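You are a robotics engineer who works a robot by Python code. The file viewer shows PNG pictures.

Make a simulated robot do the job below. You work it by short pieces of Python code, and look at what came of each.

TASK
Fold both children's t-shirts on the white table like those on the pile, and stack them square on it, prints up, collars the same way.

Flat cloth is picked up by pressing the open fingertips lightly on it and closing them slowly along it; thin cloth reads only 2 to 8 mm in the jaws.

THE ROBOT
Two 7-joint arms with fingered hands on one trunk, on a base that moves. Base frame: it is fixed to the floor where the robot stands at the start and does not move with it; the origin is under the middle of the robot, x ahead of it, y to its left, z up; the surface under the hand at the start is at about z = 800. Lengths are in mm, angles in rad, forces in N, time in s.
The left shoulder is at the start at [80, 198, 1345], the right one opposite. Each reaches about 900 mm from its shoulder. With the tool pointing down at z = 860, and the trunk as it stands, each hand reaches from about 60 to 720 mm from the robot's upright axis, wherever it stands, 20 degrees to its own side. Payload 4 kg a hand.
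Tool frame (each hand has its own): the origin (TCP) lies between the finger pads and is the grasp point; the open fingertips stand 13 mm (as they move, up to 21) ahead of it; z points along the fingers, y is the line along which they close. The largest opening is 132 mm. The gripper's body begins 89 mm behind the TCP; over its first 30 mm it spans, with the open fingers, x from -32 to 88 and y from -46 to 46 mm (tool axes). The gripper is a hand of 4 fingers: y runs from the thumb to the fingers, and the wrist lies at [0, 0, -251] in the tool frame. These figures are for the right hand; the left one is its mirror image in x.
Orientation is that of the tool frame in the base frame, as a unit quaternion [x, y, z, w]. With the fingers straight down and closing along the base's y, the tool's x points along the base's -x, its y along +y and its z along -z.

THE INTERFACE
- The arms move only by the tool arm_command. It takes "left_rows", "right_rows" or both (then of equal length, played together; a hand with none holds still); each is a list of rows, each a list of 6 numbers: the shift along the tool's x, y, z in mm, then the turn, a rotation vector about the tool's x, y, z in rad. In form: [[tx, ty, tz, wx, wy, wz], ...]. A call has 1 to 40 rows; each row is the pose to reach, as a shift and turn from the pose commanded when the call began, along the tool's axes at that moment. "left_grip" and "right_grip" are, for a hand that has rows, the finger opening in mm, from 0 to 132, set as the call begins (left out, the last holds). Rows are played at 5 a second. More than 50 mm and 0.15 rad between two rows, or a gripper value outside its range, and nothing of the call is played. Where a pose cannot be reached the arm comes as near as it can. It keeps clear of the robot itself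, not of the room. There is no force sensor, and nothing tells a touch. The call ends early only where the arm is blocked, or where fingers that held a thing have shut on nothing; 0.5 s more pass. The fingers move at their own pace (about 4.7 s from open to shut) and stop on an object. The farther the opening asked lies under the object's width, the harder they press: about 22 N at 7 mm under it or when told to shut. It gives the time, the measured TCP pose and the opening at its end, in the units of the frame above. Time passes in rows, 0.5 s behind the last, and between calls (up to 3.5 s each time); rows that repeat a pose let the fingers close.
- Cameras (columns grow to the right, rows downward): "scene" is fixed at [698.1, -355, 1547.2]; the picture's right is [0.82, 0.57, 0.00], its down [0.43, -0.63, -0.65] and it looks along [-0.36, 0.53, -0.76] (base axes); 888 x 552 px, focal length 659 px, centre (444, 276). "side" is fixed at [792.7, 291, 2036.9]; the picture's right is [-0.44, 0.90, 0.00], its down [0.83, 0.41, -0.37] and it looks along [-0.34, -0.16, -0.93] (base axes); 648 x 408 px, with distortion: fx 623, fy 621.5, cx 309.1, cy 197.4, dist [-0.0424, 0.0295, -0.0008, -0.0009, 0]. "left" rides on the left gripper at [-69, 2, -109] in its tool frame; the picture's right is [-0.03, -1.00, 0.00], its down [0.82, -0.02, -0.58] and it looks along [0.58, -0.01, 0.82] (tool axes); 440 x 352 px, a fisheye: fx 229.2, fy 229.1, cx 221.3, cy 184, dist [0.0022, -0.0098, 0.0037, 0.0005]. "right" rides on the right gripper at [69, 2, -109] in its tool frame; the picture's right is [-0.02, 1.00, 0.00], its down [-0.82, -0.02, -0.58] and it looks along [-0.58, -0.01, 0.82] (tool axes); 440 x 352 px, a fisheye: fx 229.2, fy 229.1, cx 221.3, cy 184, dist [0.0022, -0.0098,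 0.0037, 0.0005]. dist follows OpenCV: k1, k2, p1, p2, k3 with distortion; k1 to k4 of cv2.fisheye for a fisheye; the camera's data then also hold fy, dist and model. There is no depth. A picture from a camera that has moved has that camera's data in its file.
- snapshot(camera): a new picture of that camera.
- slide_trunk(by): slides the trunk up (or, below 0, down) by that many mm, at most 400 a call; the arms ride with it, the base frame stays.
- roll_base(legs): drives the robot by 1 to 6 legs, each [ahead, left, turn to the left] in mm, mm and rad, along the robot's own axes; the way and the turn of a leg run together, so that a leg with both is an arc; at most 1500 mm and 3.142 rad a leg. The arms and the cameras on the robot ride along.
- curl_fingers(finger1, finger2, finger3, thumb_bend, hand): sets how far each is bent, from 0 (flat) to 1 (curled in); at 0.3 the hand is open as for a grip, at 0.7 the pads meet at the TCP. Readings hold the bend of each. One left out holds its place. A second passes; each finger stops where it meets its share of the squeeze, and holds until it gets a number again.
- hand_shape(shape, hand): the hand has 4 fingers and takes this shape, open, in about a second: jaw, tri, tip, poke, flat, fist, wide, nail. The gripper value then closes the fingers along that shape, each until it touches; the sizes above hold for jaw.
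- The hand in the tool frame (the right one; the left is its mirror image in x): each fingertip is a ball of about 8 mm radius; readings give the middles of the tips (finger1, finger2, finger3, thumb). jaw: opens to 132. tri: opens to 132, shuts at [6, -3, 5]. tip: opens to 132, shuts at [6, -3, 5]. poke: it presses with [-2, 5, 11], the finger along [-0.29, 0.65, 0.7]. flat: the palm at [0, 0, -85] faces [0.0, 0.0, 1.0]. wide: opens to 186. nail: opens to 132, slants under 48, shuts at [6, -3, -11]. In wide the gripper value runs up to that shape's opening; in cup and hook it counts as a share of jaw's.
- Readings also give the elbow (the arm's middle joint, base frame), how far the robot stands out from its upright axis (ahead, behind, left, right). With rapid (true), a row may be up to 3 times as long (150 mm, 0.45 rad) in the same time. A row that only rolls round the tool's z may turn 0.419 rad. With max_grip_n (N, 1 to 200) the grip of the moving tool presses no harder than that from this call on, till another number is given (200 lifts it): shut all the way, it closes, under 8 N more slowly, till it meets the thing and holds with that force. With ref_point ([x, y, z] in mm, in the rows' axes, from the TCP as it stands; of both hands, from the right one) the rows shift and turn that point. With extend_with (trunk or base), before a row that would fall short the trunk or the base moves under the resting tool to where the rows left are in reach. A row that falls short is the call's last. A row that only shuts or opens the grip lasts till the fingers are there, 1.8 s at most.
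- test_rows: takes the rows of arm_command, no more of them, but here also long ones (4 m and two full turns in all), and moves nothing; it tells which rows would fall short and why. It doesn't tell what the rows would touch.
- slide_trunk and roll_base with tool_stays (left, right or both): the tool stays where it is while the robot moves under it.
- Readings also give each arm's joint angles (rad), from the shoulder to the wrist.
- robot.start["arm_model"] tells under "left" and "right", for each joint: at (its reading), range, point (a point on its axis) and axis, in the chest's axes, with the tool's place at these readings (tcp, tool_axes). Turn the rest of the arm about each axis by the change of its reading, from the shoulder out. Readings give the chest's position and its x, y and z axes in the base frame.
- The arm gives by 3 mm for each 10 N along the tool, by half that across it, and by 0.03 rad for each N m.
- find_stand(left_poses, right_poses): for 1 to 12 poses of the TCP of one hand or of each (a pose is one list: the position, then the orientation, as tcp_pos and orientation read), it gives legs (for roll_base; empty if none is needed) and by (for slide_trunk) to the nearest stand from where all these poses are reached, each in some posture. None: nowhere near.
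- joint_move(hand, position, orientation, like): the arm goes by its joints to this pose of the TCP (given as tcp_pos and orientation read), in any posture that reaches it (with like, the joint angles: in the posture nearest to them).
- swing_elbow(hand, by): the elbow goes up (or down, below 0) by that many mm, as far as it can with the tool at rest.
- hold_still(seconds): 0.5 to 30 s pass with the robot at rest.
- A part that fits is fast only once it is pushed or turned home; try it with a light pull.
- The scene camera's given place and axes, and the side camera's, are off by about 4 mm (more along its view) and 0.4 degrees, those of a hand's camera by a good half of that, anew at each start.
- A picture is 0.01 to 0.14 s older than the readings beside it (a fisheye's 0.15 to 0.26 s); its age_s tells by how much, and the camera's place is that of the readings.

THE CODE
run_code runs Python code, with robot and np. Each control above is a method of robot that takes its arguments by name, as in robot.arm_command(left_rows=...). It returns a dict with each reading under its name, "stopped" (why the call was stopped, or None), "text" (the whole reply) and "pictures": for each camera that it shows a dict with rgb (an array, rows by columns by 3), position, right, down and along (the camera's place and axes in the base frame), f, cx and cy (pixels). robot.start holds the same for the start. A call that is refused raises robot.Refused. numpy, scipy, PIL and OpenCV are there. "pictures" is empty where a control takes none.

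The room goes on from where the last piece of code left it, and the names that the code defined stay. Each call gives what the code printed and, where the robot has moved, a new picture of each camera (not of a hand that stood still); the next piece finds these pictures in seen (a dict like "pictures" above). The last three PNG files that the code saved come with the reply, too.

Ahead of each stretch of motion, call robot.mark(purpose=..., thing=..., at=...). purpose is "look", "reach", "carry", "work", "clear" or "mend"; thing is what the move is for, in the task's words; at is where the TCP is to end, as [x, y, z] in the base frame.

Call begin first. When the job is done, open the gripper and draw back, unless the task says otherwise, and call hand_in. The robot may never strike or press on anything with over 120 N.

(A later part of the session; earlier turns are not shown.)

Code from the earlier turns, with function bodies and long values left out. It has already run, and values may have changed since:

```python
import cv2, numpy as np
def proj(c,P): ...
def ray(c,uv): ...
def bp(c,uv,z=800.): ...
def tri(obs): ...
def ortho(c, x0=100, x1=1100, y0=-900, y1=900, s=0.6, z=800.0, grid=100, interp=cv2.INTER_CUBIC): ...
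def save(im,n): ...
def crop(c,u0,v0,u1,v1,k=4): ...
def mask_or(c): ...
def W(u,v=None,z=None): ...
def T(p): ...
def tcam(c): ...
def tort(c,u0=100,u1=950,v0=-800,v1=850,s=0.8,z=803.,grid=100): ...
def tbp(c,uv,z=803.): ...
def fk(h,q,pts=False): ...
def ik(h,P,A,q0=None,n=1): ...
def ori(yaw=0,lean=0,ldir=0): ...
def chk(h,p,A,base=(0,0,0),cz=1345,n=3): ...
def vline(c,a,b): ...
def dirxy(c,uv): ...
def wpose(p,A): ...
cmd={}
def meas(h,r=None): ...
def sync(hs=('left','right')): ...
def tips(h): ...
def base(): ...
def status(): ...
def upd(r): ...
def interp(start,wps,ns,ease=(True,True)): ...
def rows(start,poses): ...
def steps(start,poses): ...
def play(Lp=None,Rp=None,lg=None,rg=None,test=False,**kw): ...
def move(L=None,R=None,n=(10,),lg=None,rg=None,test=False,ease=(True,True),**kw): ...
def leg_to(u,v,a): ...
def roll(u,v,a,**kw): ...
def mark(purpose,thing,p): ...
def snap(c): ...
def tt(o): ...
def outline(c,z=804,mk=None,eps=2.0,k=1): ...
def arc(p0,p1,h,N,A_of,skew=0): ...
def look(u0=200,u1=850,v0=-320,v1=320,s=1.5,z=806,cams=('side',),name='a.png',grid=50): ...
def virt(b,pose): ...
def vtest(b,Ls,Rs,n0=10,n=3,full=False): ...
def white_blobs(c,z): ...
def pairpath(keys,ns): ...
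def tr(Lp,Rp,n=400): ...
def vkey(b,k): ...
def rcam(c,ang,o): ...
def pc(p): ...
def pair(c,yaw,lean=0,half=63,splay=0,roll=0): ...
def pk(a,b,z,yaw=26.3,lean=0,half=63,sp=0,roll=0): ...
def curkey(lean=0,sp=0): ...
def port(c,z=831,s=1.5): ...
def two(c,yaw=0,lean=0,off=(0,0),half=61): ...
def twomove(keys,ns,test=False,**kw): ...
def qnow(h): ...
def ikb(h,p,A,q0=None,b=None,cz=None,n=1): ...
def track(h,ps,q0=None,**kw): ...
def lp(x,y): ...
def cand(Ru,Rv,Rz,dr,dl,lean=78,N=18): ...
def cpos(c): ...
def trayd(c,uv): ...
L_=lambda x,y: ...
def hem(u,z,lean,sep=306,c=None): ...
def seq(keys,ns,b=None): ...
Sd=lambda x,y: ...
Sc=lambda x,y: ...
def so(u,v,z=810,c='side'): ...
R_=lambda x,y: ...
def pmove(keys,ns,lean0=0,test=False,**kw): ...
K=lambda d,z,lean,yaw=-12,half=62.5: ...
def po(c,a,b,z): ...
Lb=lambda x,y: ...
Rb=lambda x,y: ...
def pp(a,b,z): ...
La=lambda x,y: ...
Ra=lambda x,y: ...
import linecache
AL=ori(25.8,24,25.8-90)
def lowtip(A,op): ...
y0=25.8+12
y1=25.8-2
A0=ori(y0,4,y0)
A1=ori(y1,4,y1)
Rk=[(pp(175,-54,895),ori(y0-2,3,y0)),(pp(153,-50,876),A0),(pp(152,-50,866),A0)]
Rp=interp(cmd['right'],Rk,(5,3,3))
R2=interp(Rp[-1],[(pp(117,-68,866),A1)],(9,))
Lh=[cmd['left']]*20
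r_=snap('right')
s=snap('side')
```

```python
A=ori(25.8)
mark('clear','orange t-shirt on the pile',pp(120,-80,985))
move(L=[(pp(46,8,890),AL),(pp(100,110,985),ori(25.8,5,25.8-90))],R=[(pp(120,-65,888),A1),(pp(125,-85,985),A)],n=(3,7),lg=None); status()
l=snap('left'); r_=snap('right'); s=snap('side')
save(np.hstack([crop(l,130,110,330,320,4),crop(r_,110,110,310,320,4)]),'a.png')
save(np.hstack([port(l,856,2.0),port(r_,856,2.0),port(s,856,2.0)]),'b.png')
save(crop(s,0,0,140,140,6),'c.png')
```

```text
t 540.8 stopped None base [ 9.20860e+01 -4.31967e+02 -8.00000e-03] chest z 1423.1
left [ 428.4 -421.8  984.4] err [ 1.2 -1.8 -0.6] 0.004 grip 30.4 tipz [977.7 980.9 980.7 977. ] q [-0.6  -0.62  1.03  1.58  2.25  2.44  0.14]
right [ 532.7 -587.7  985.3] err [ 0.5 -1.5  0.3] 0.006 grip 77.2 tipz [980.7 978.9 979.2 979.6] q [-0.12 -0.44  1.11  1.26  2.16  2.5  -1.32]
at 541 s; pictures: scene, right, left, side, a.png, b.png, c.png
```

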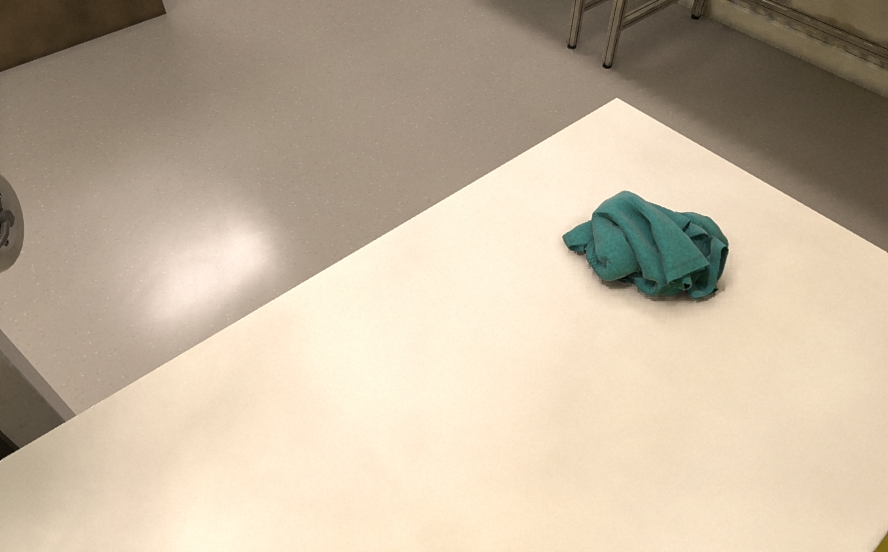

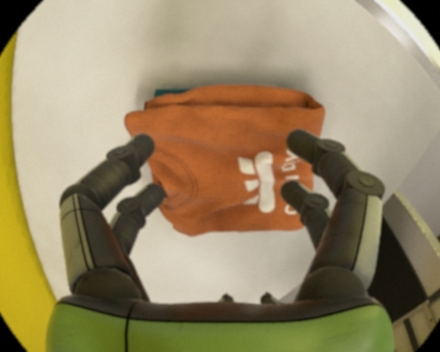

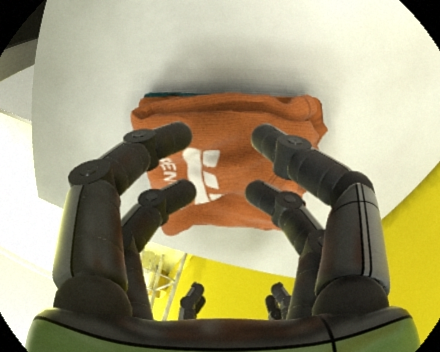

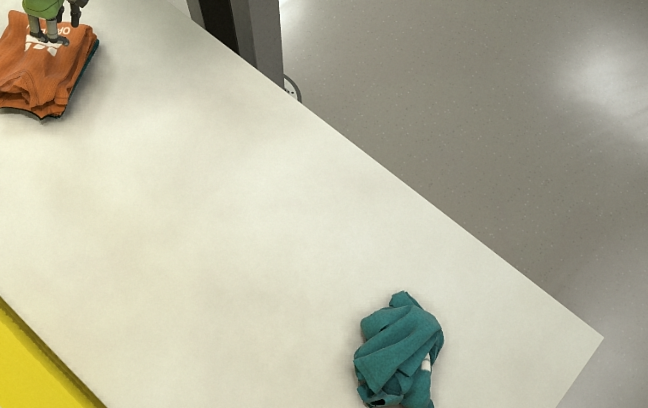

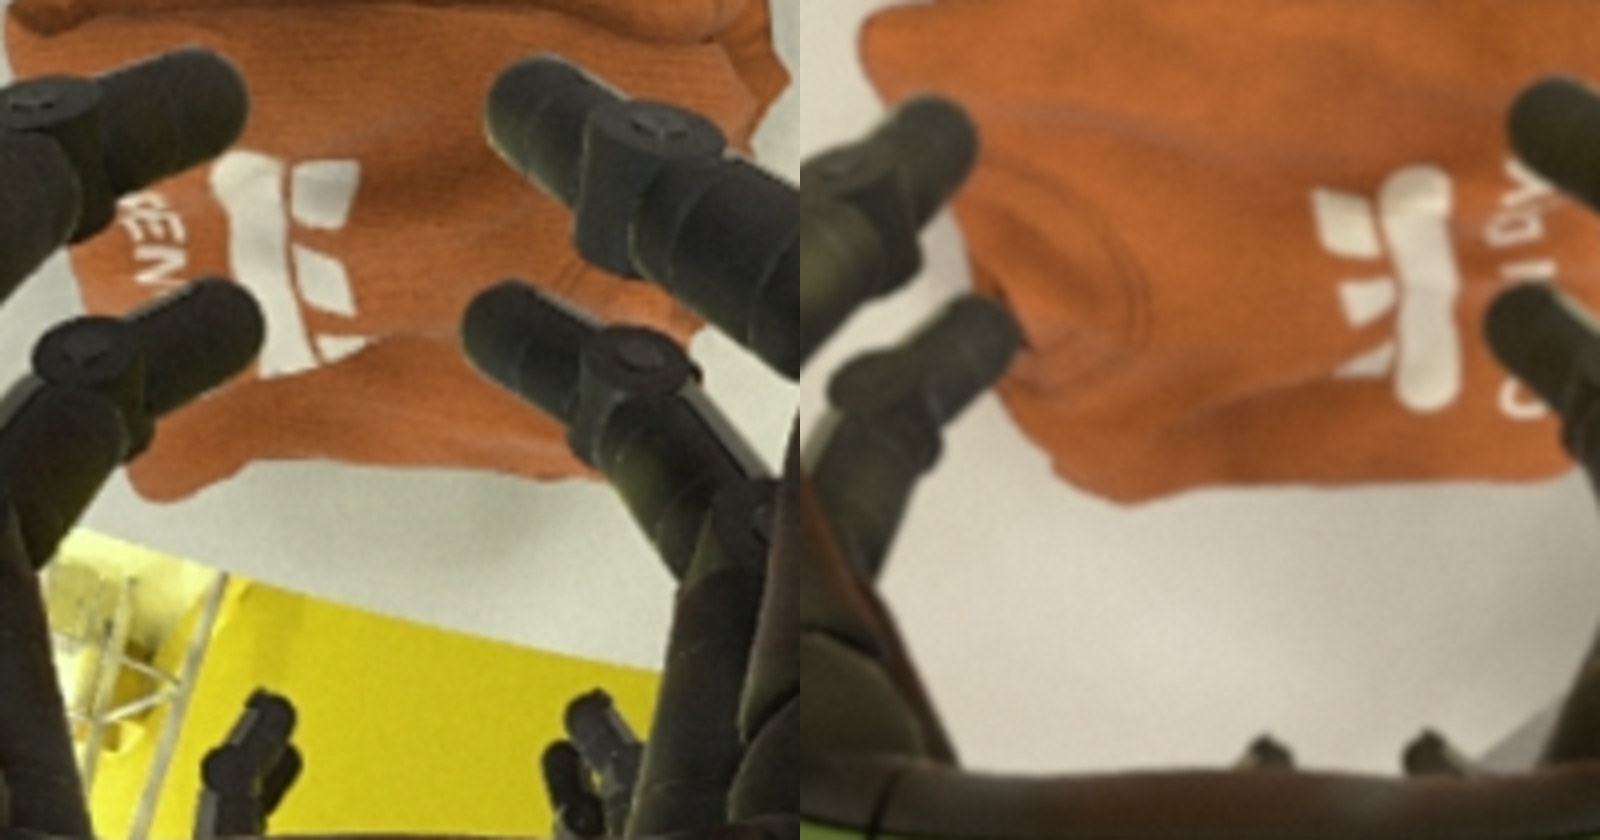

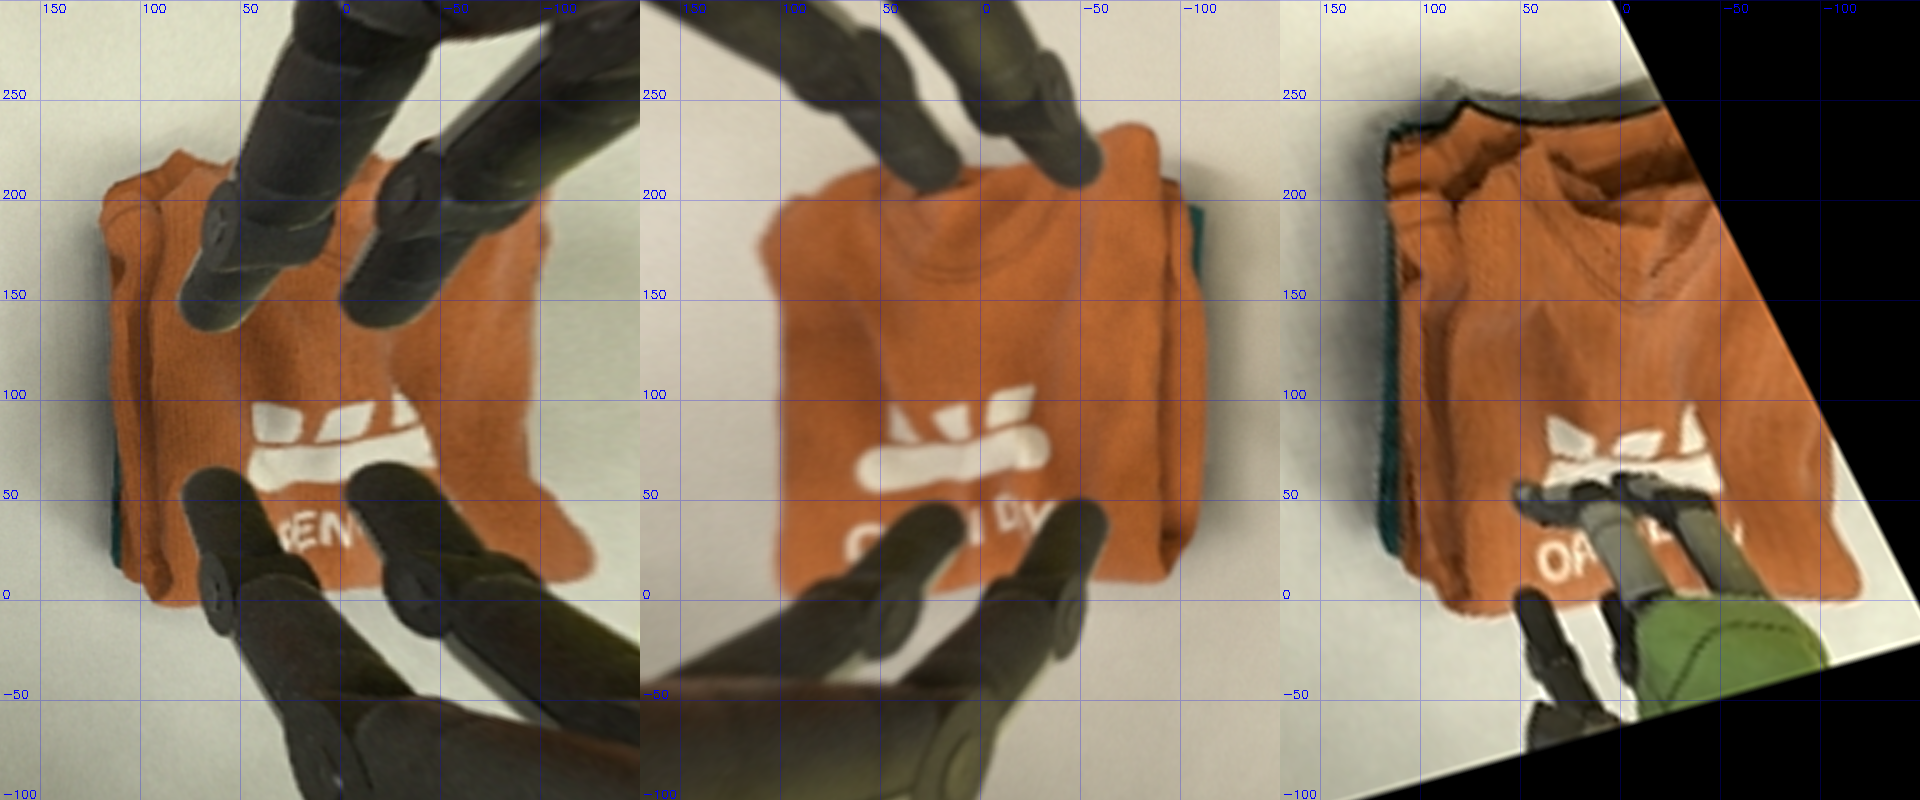

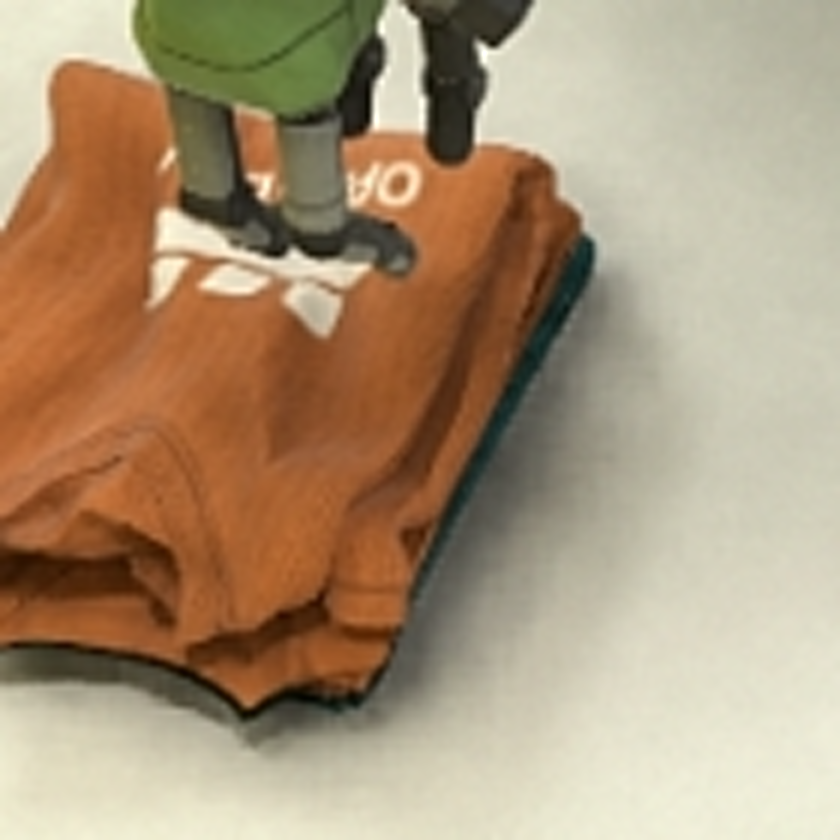

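```python
def avg(c,n=1):
    return snap(c)
s=snap('side'); sc=snap('scene')
def enh(im,g=0.6):
    x=(im/255.)**g; return (x*255).astype(np.uint8)
save(enh(crop(sc,550,175,745,315,8)),'a.png')
save(enh(crop(s,335,280,465,408,9)),'b.png')
```

```text
at 541 s; pictures: a.png, b.png
```

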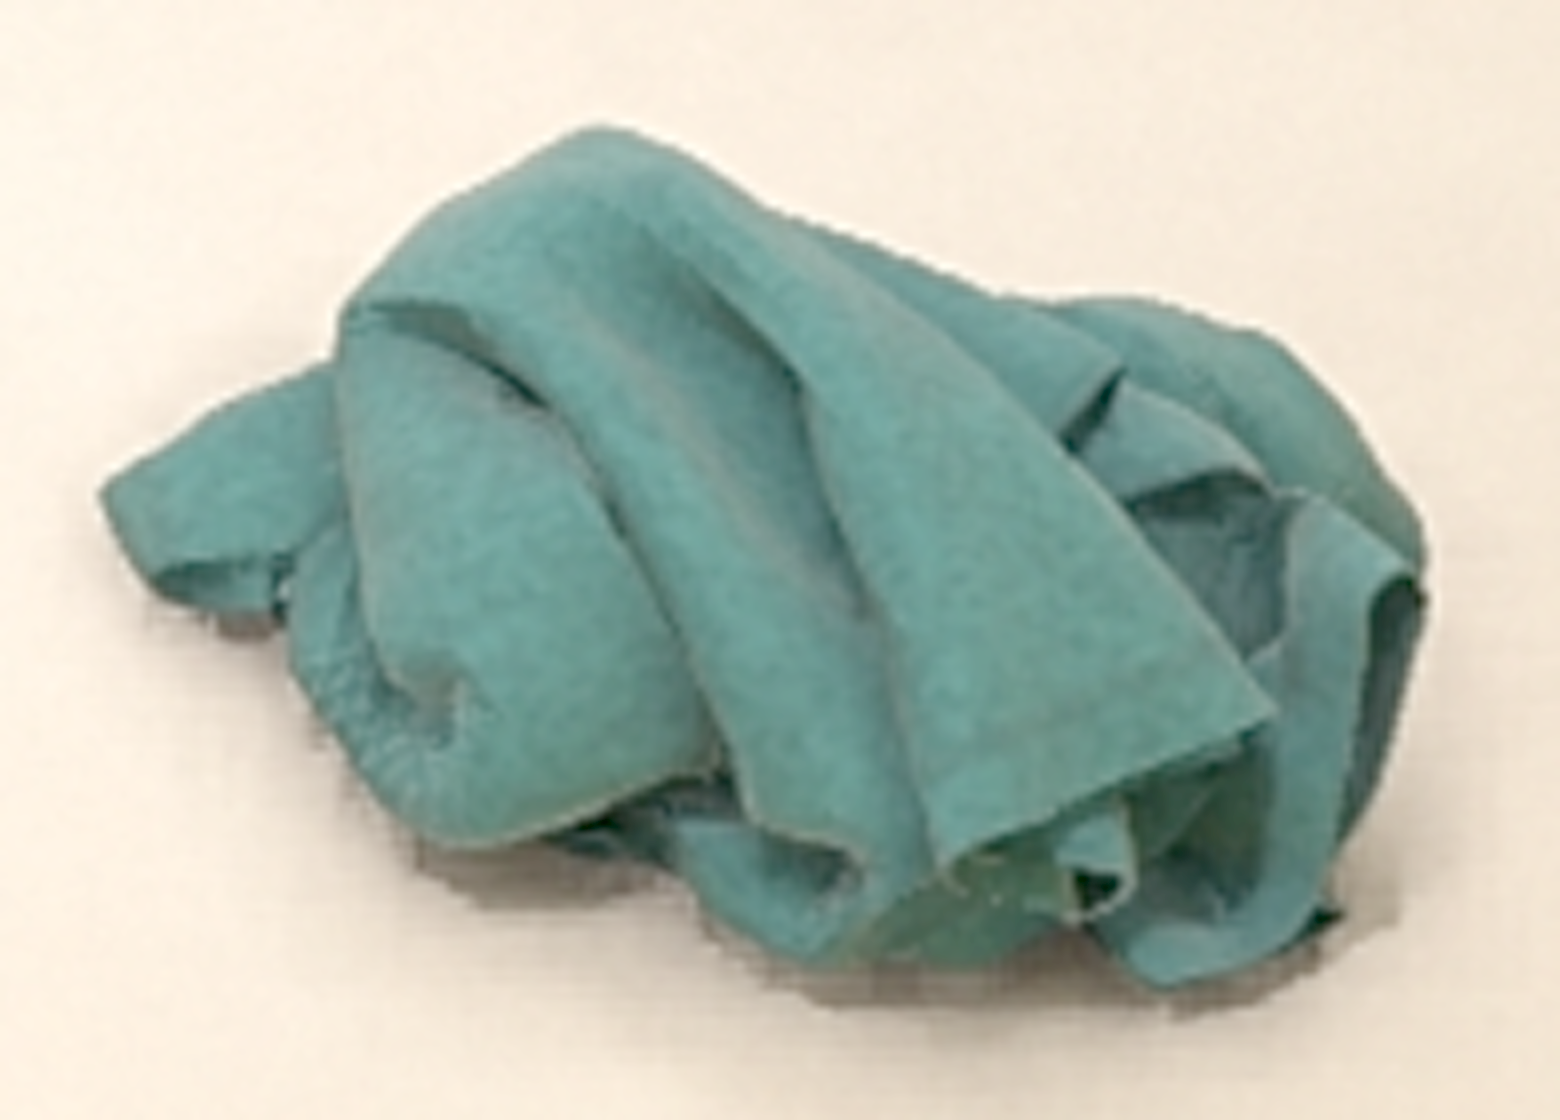

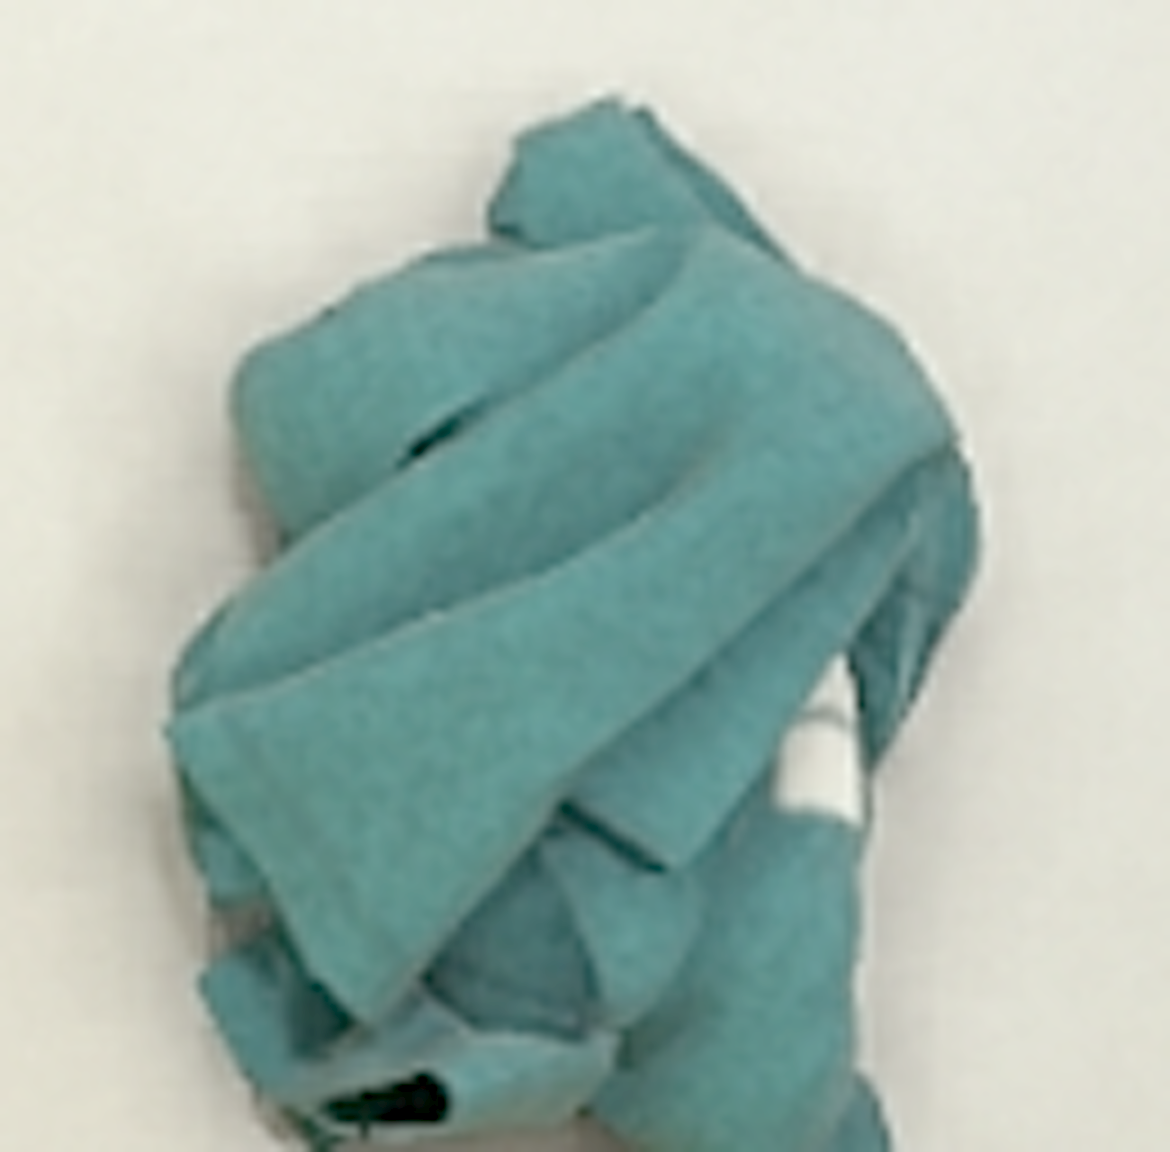

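```python
def S8(x,y): return (sc,(550+(x+.5)/8-.5,175+(y+.5)/8-.5))
def D9(x,y): return (s,(335+(x+.5)/9-.5,280+(y+.5)/9-.5))
for nme,a,b in [('P1',(1272,715),(372,1028)),('P2',(940,870),(170,730)),('P3',(1118,360),(675,868)),('top',(600,128),(900,370)),('slv',(102,492),(612,97)),('cuff',(1412,578),(440,1078)),('pleat',(800,385),(660,510))]:
    print(nme,tt([S8(*a),D9(*b)]))
save(np.hstack([enh(tort(s,300,620,360,660,2.6,860,50)),enh(tort(sc,300,620,360,660,2.6,860,50))]),'a.png')
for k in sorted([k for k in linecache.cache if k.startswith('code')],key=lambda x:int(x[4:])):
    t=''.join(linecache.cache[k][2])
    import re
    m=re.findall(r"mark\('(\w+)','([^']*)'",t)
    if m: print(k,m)
```

```text
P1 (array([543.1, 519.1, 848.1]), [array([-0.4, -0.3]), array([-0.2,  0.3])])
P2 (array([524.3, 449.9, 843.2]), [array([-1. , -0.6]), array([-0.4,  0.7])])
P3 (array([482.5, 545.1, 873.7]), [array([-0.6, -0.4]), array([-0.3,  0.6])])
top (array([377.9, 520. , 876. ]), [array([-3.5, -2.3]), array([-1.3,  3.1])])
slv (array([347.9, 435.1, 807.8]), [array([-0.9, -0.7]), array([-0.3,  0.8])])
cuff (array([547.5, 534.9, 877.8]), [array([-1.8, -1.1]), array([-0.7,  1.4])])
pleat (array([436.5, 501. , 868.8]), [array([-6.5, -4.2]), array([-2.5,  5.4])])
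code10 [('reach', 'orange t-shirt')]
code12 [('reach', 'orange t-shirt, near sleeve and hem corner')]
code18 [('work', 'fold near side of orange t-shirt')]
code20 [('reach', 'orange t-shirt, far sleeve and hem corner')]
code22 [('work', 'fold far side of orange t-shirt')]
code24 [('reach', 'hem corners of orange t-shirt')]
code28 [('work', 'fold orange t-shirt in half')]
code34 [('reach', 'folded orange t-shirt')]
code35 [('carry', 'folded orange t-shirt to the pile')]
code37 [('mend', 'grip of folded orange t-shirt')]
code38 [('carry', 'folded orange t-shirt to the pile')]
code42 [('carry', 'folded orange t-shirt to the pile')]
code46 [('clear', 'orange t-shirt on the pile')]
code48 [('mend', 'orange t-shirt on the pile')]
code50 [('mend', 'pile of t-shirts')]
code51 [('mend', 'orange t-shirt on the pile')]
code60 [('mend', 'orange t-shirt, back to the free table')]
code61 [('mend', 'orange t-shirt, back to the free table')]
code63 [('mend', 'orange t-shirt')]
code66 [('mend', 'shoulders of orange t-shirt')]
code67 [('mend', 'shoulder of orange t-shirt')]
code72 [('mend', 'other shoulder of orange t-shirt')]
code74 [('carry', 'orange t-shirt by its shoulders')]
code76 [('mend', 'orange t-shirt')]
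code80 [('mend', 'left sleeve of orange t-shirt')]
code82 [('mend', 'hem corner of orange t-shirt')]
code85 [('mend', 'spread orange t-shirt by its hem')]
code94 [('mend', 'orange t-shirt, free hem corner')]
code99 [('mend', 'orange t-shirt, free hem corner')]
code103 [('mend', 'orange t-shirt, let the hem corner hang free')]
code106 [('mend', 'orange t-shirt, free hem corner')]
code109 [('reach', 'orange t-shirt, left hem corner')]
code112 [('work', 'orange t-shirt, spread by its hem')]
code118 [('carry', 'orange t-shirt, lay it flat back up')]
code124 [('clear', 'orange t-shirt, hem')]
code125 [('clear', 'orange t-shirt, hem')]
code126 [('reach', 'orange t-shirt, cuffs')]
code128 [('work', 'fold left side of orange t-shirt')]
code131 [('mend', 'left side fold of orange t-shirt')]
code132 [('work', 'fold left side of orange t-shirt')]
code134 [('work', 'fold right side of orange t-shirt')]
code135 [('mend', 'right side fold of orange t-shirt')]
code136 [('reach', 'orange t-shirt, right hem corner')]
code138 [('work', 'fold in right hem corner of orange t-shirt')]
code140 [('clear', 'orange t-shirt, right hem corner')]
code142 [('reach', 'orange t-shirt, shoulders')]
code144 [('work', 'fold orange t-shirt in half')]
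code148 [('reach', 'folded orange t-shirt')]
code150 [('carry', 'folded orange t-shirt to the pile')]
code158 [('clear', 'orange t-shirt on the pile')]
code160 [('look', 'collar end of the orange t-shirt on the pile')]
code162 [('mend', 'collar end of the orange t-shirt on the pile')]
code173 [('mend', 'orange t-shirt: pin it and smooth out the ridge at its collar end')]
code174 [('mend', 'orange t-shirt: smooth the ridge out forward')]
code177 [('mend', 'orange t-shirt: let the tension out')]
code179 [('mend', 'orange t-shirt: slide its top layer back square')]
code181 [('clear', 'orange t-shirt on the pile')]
at 541 s; pictures: a.png
```

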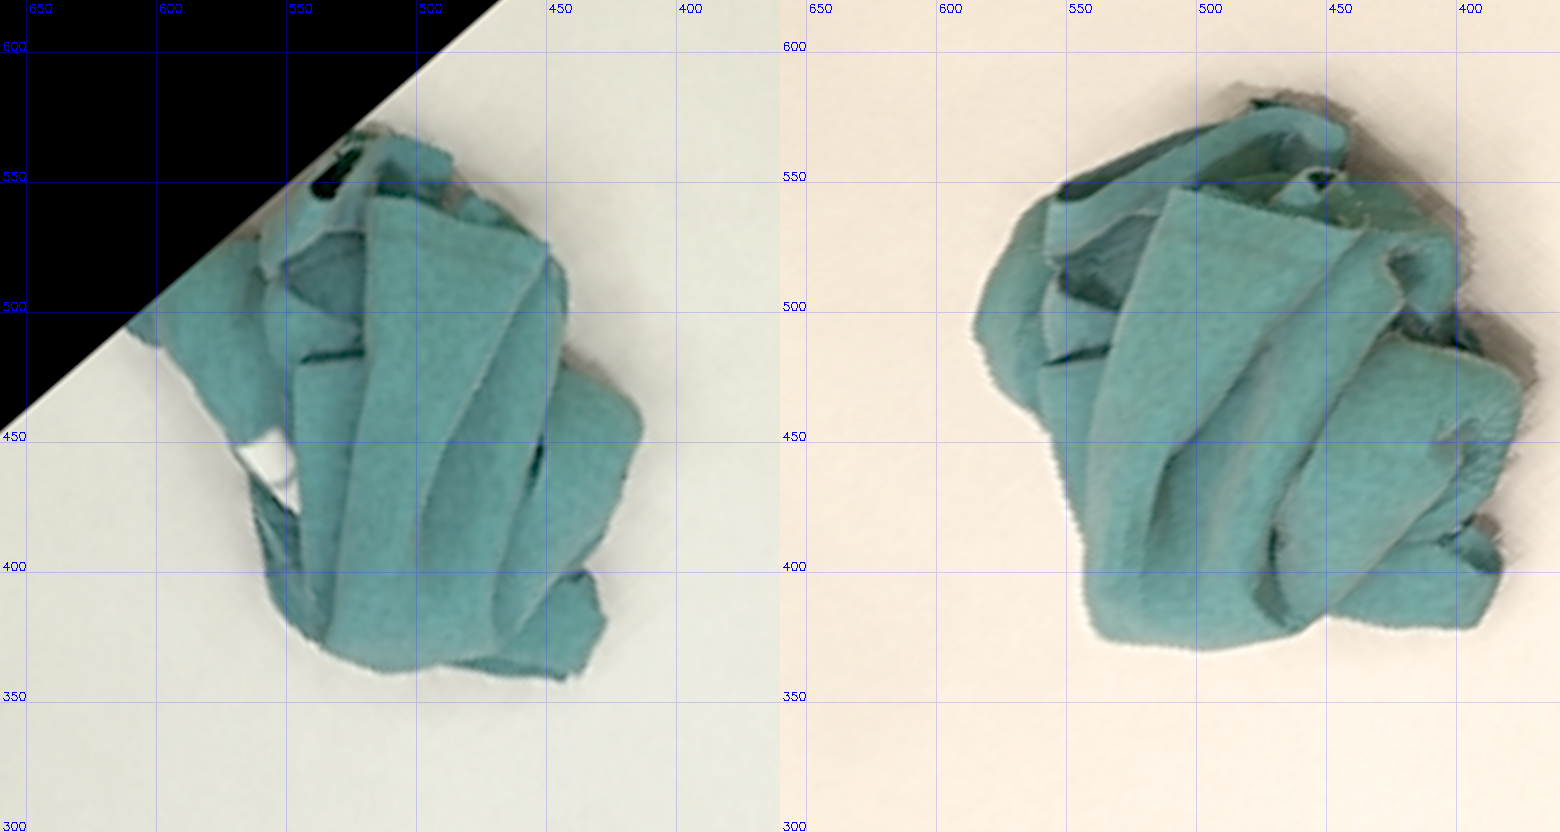

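```python
mark('reach','teal t-shirt, hem corner',(500,560,975))
roll(92,340,0); status()
Lw=[((505,560,985),ori(0))]; Rw=[((530,395,975),ori(0))]
Lp=interp(cmd['left'],Lw,(9,)); Rp=interp(cmd['right'],Rw,(9,)); t_=tr(Lp,Rp); print(t_,steps(cmd['left'],Lp))
if 'short' not in t_:
    play(Lp,Rp,lg=44,rg=60); status()
S={c:snap(c) for c in('scene','side','left','right')}
save(enh(crop(S['left'],110,40,330,300,5)),'a.png'); save(enh(crop(S['right'],110,100,330,320,5)),'b.png')
```

```text
t 545.4 stopped None base [ 9.22960e+01  3.20988e+02 -1.00000e-03] chest z 1423.1
left [429.3 326.4 984.5] err [0. 0. 0.] 0.0 grip 30.4 tipz [977.9 980.8 980.8 977.3] q [-0.61 -0.62  1.03  1.57  2.24  2.45  0.14]
right [534.6 160.7 984.3] err [0. 0. 0.] 0.0 grip 77.2 tipz [979.6 977.7 978.3 978.8] q [-0.12 -0.44  1.11  1.25  2.16  2.5  -1.32]
every row is in reach (np.float64(37.72119085740767), 0.07124603074624218)
t 548.2 stopped None base [ 9.22440e+01  3.21181e+02 -1.00000e-03] chest z 1423.1
left [505.  561.  984.8] err [ 0.   1.  -0.2] 0.004 grip 43.9 tipz [979.9 979.3 979.6 979.4] q [ 0.14 -0.64  1.3   1.23  2.22  2.42 -1.05]
right [530.  396.1 975.2] err [0.  1.1 0.2] 0.002 grip 59.1 tipz [970.6 969.9 969.1 970.4] q [-0.66  0.04  0.72  1.16  2.18  2.47 -0.3 ]
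at 548 s; pictures: scene, right, left, side, a.png, b.png
```

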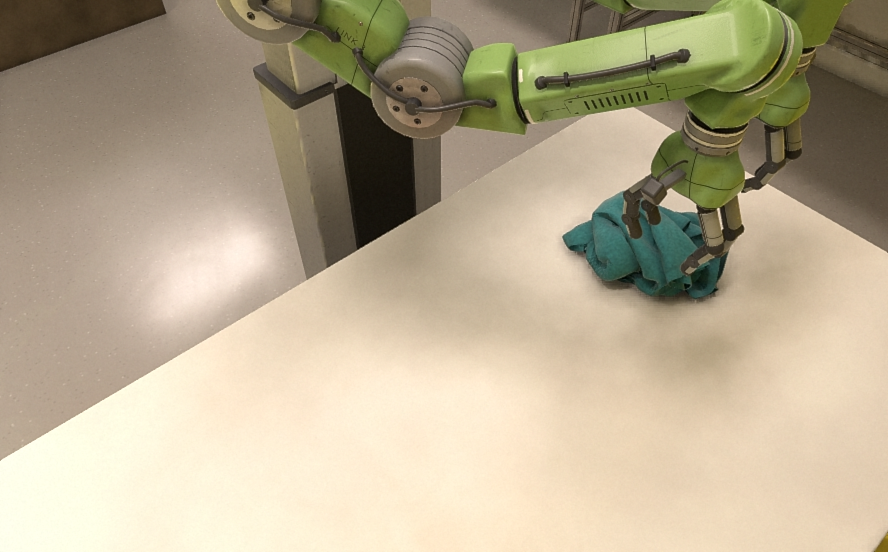

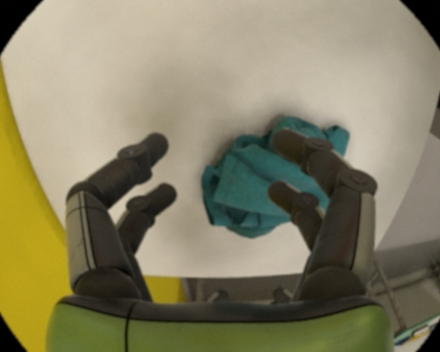

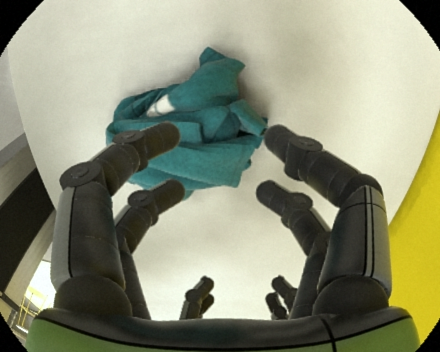

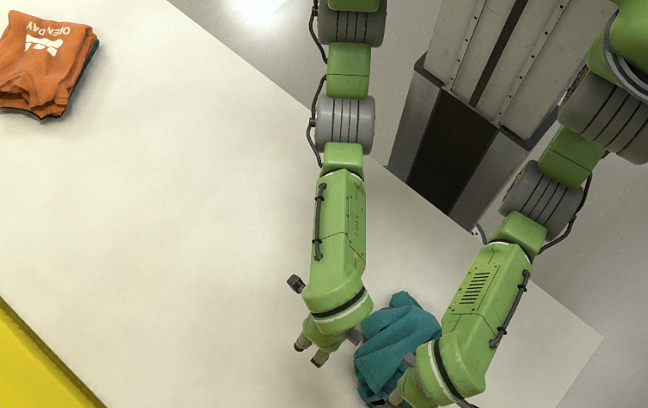

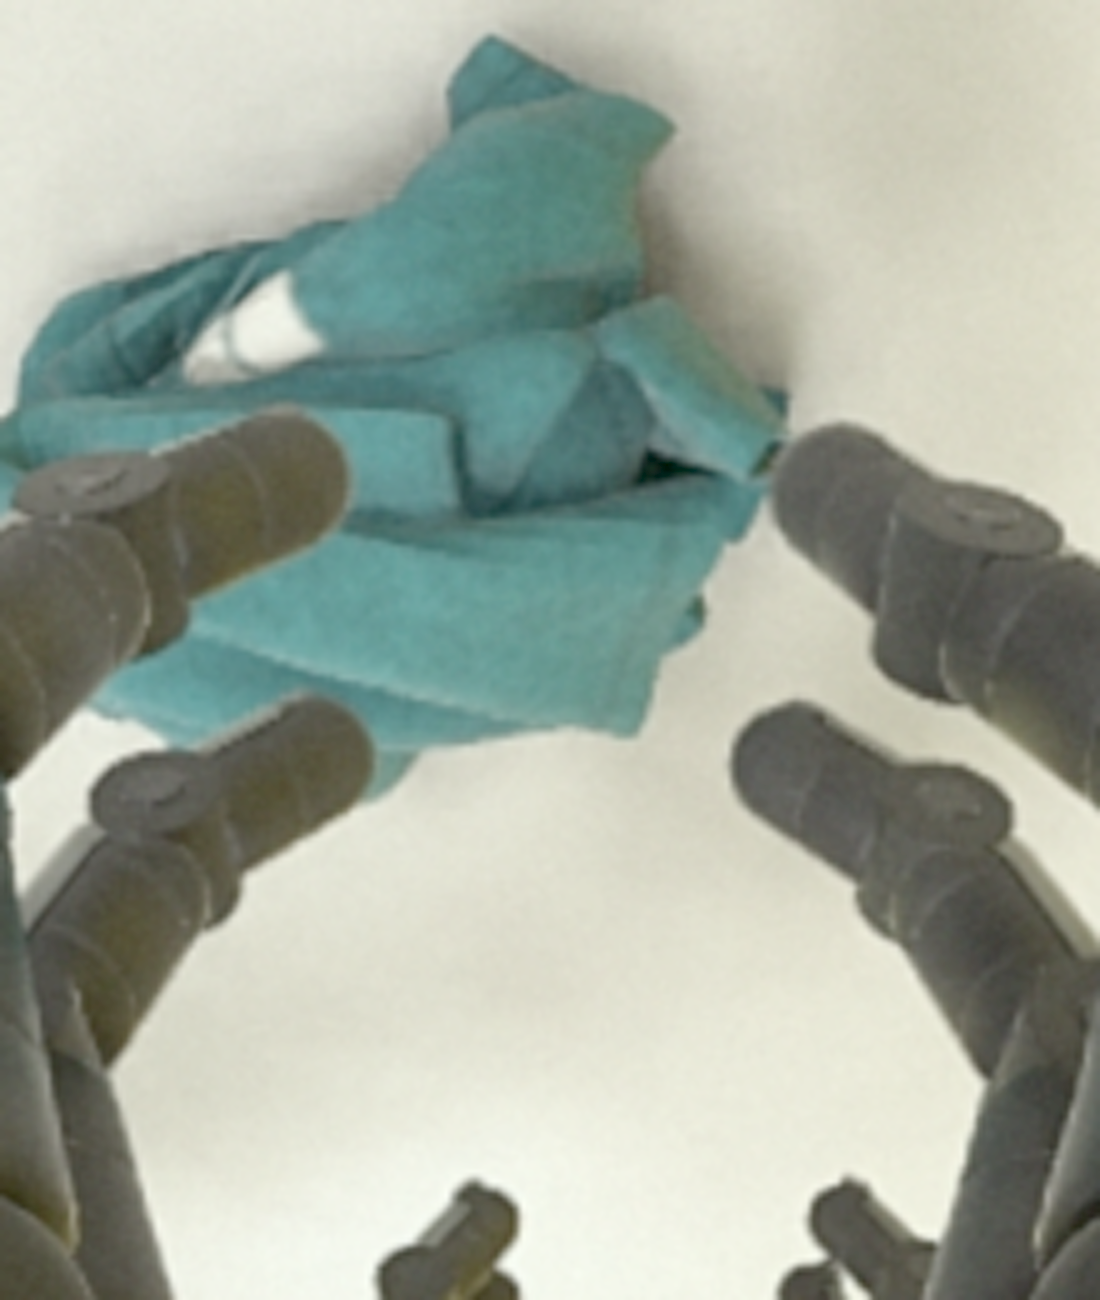

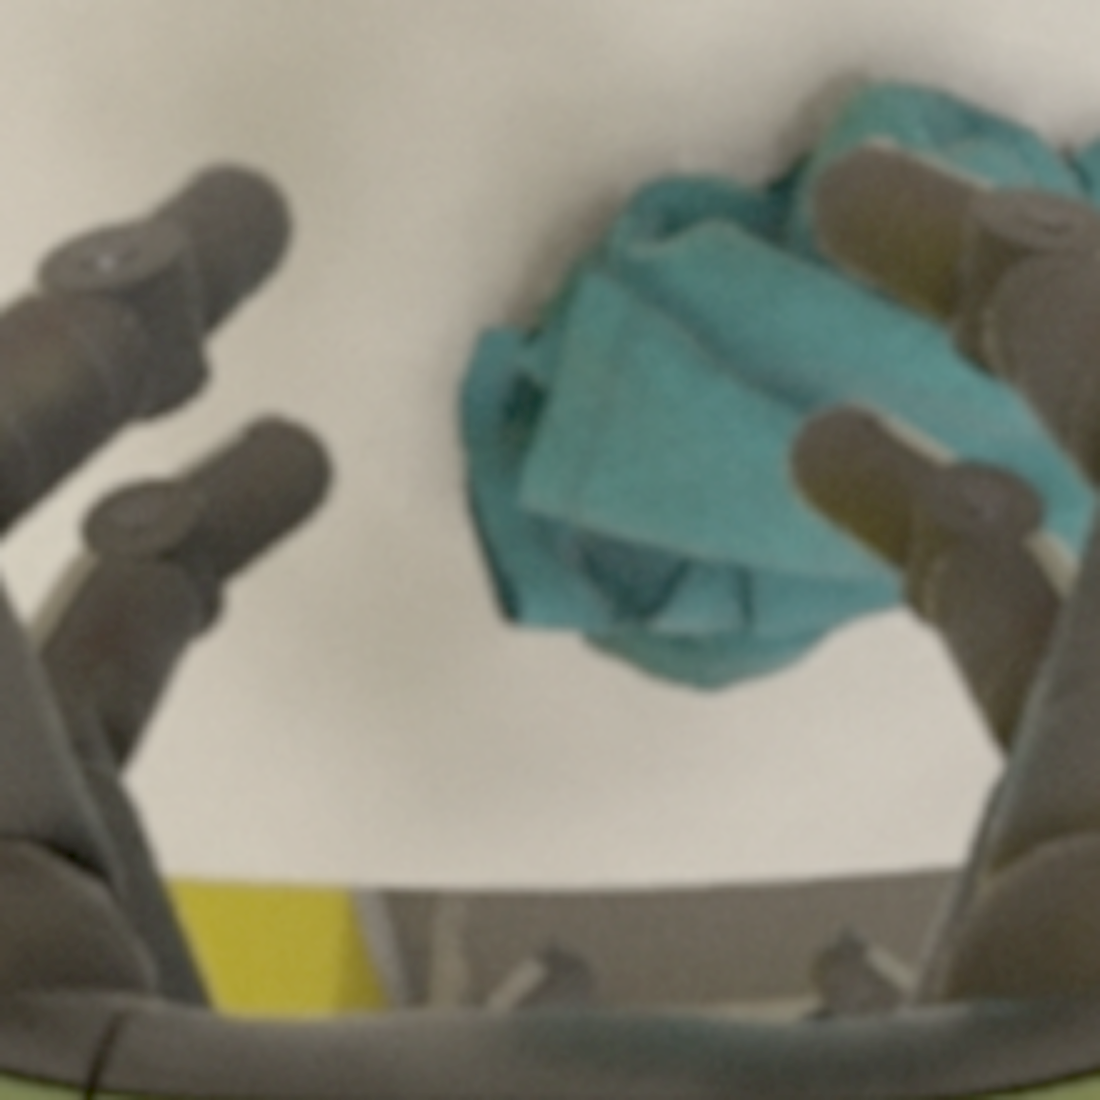

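```python
status()
S={c:snap(c) for c in('scene','side','left','right')}
def enh2(im):
    x=im.astype(float); g=x[...,1]; lo,hi=np.percentile(g,1),np.percentile(g,75)
    return np.clip((x-lo*0.8)/(hi*1.25-lo*0.8)*255,0,255).astype(np.uint8)
save(enh2(crop(S['left'],150,90,280,170,12)),'a.png')
save(enh2(crop(sc,660,200,730,260,16)),'b.png')
save(enh2(crop(s,385,325,450,400,14)),'c.png')
print(cpos(S['left']))
```

```text
t 548.2 stopped None base [ 9.22440e+01  3.21181e+02 -1.00000e-03] chest z 1423.1
left [505.  561.  984.8] err [ 0.   1.  -0.2] 0.004 grip 43.9 tipz [979.9 979.3 979.6 979.4] q [ 0.14 -0.64  1.3   1.23  2.22  2.42 -1.05]
right [530.  396.1 975.2] err [0.  1.1 0.2] 0.002 grip 59.1 tipz [970.6 969.9 969.1 970.4] q [-0.66  0.04  0.72  1.16  2.18  2.47 -0.3 ]
[ 502.0371234   629.98515596 1092.7       ]
at 548 s; pictures: a.png, b.png, c.png
```

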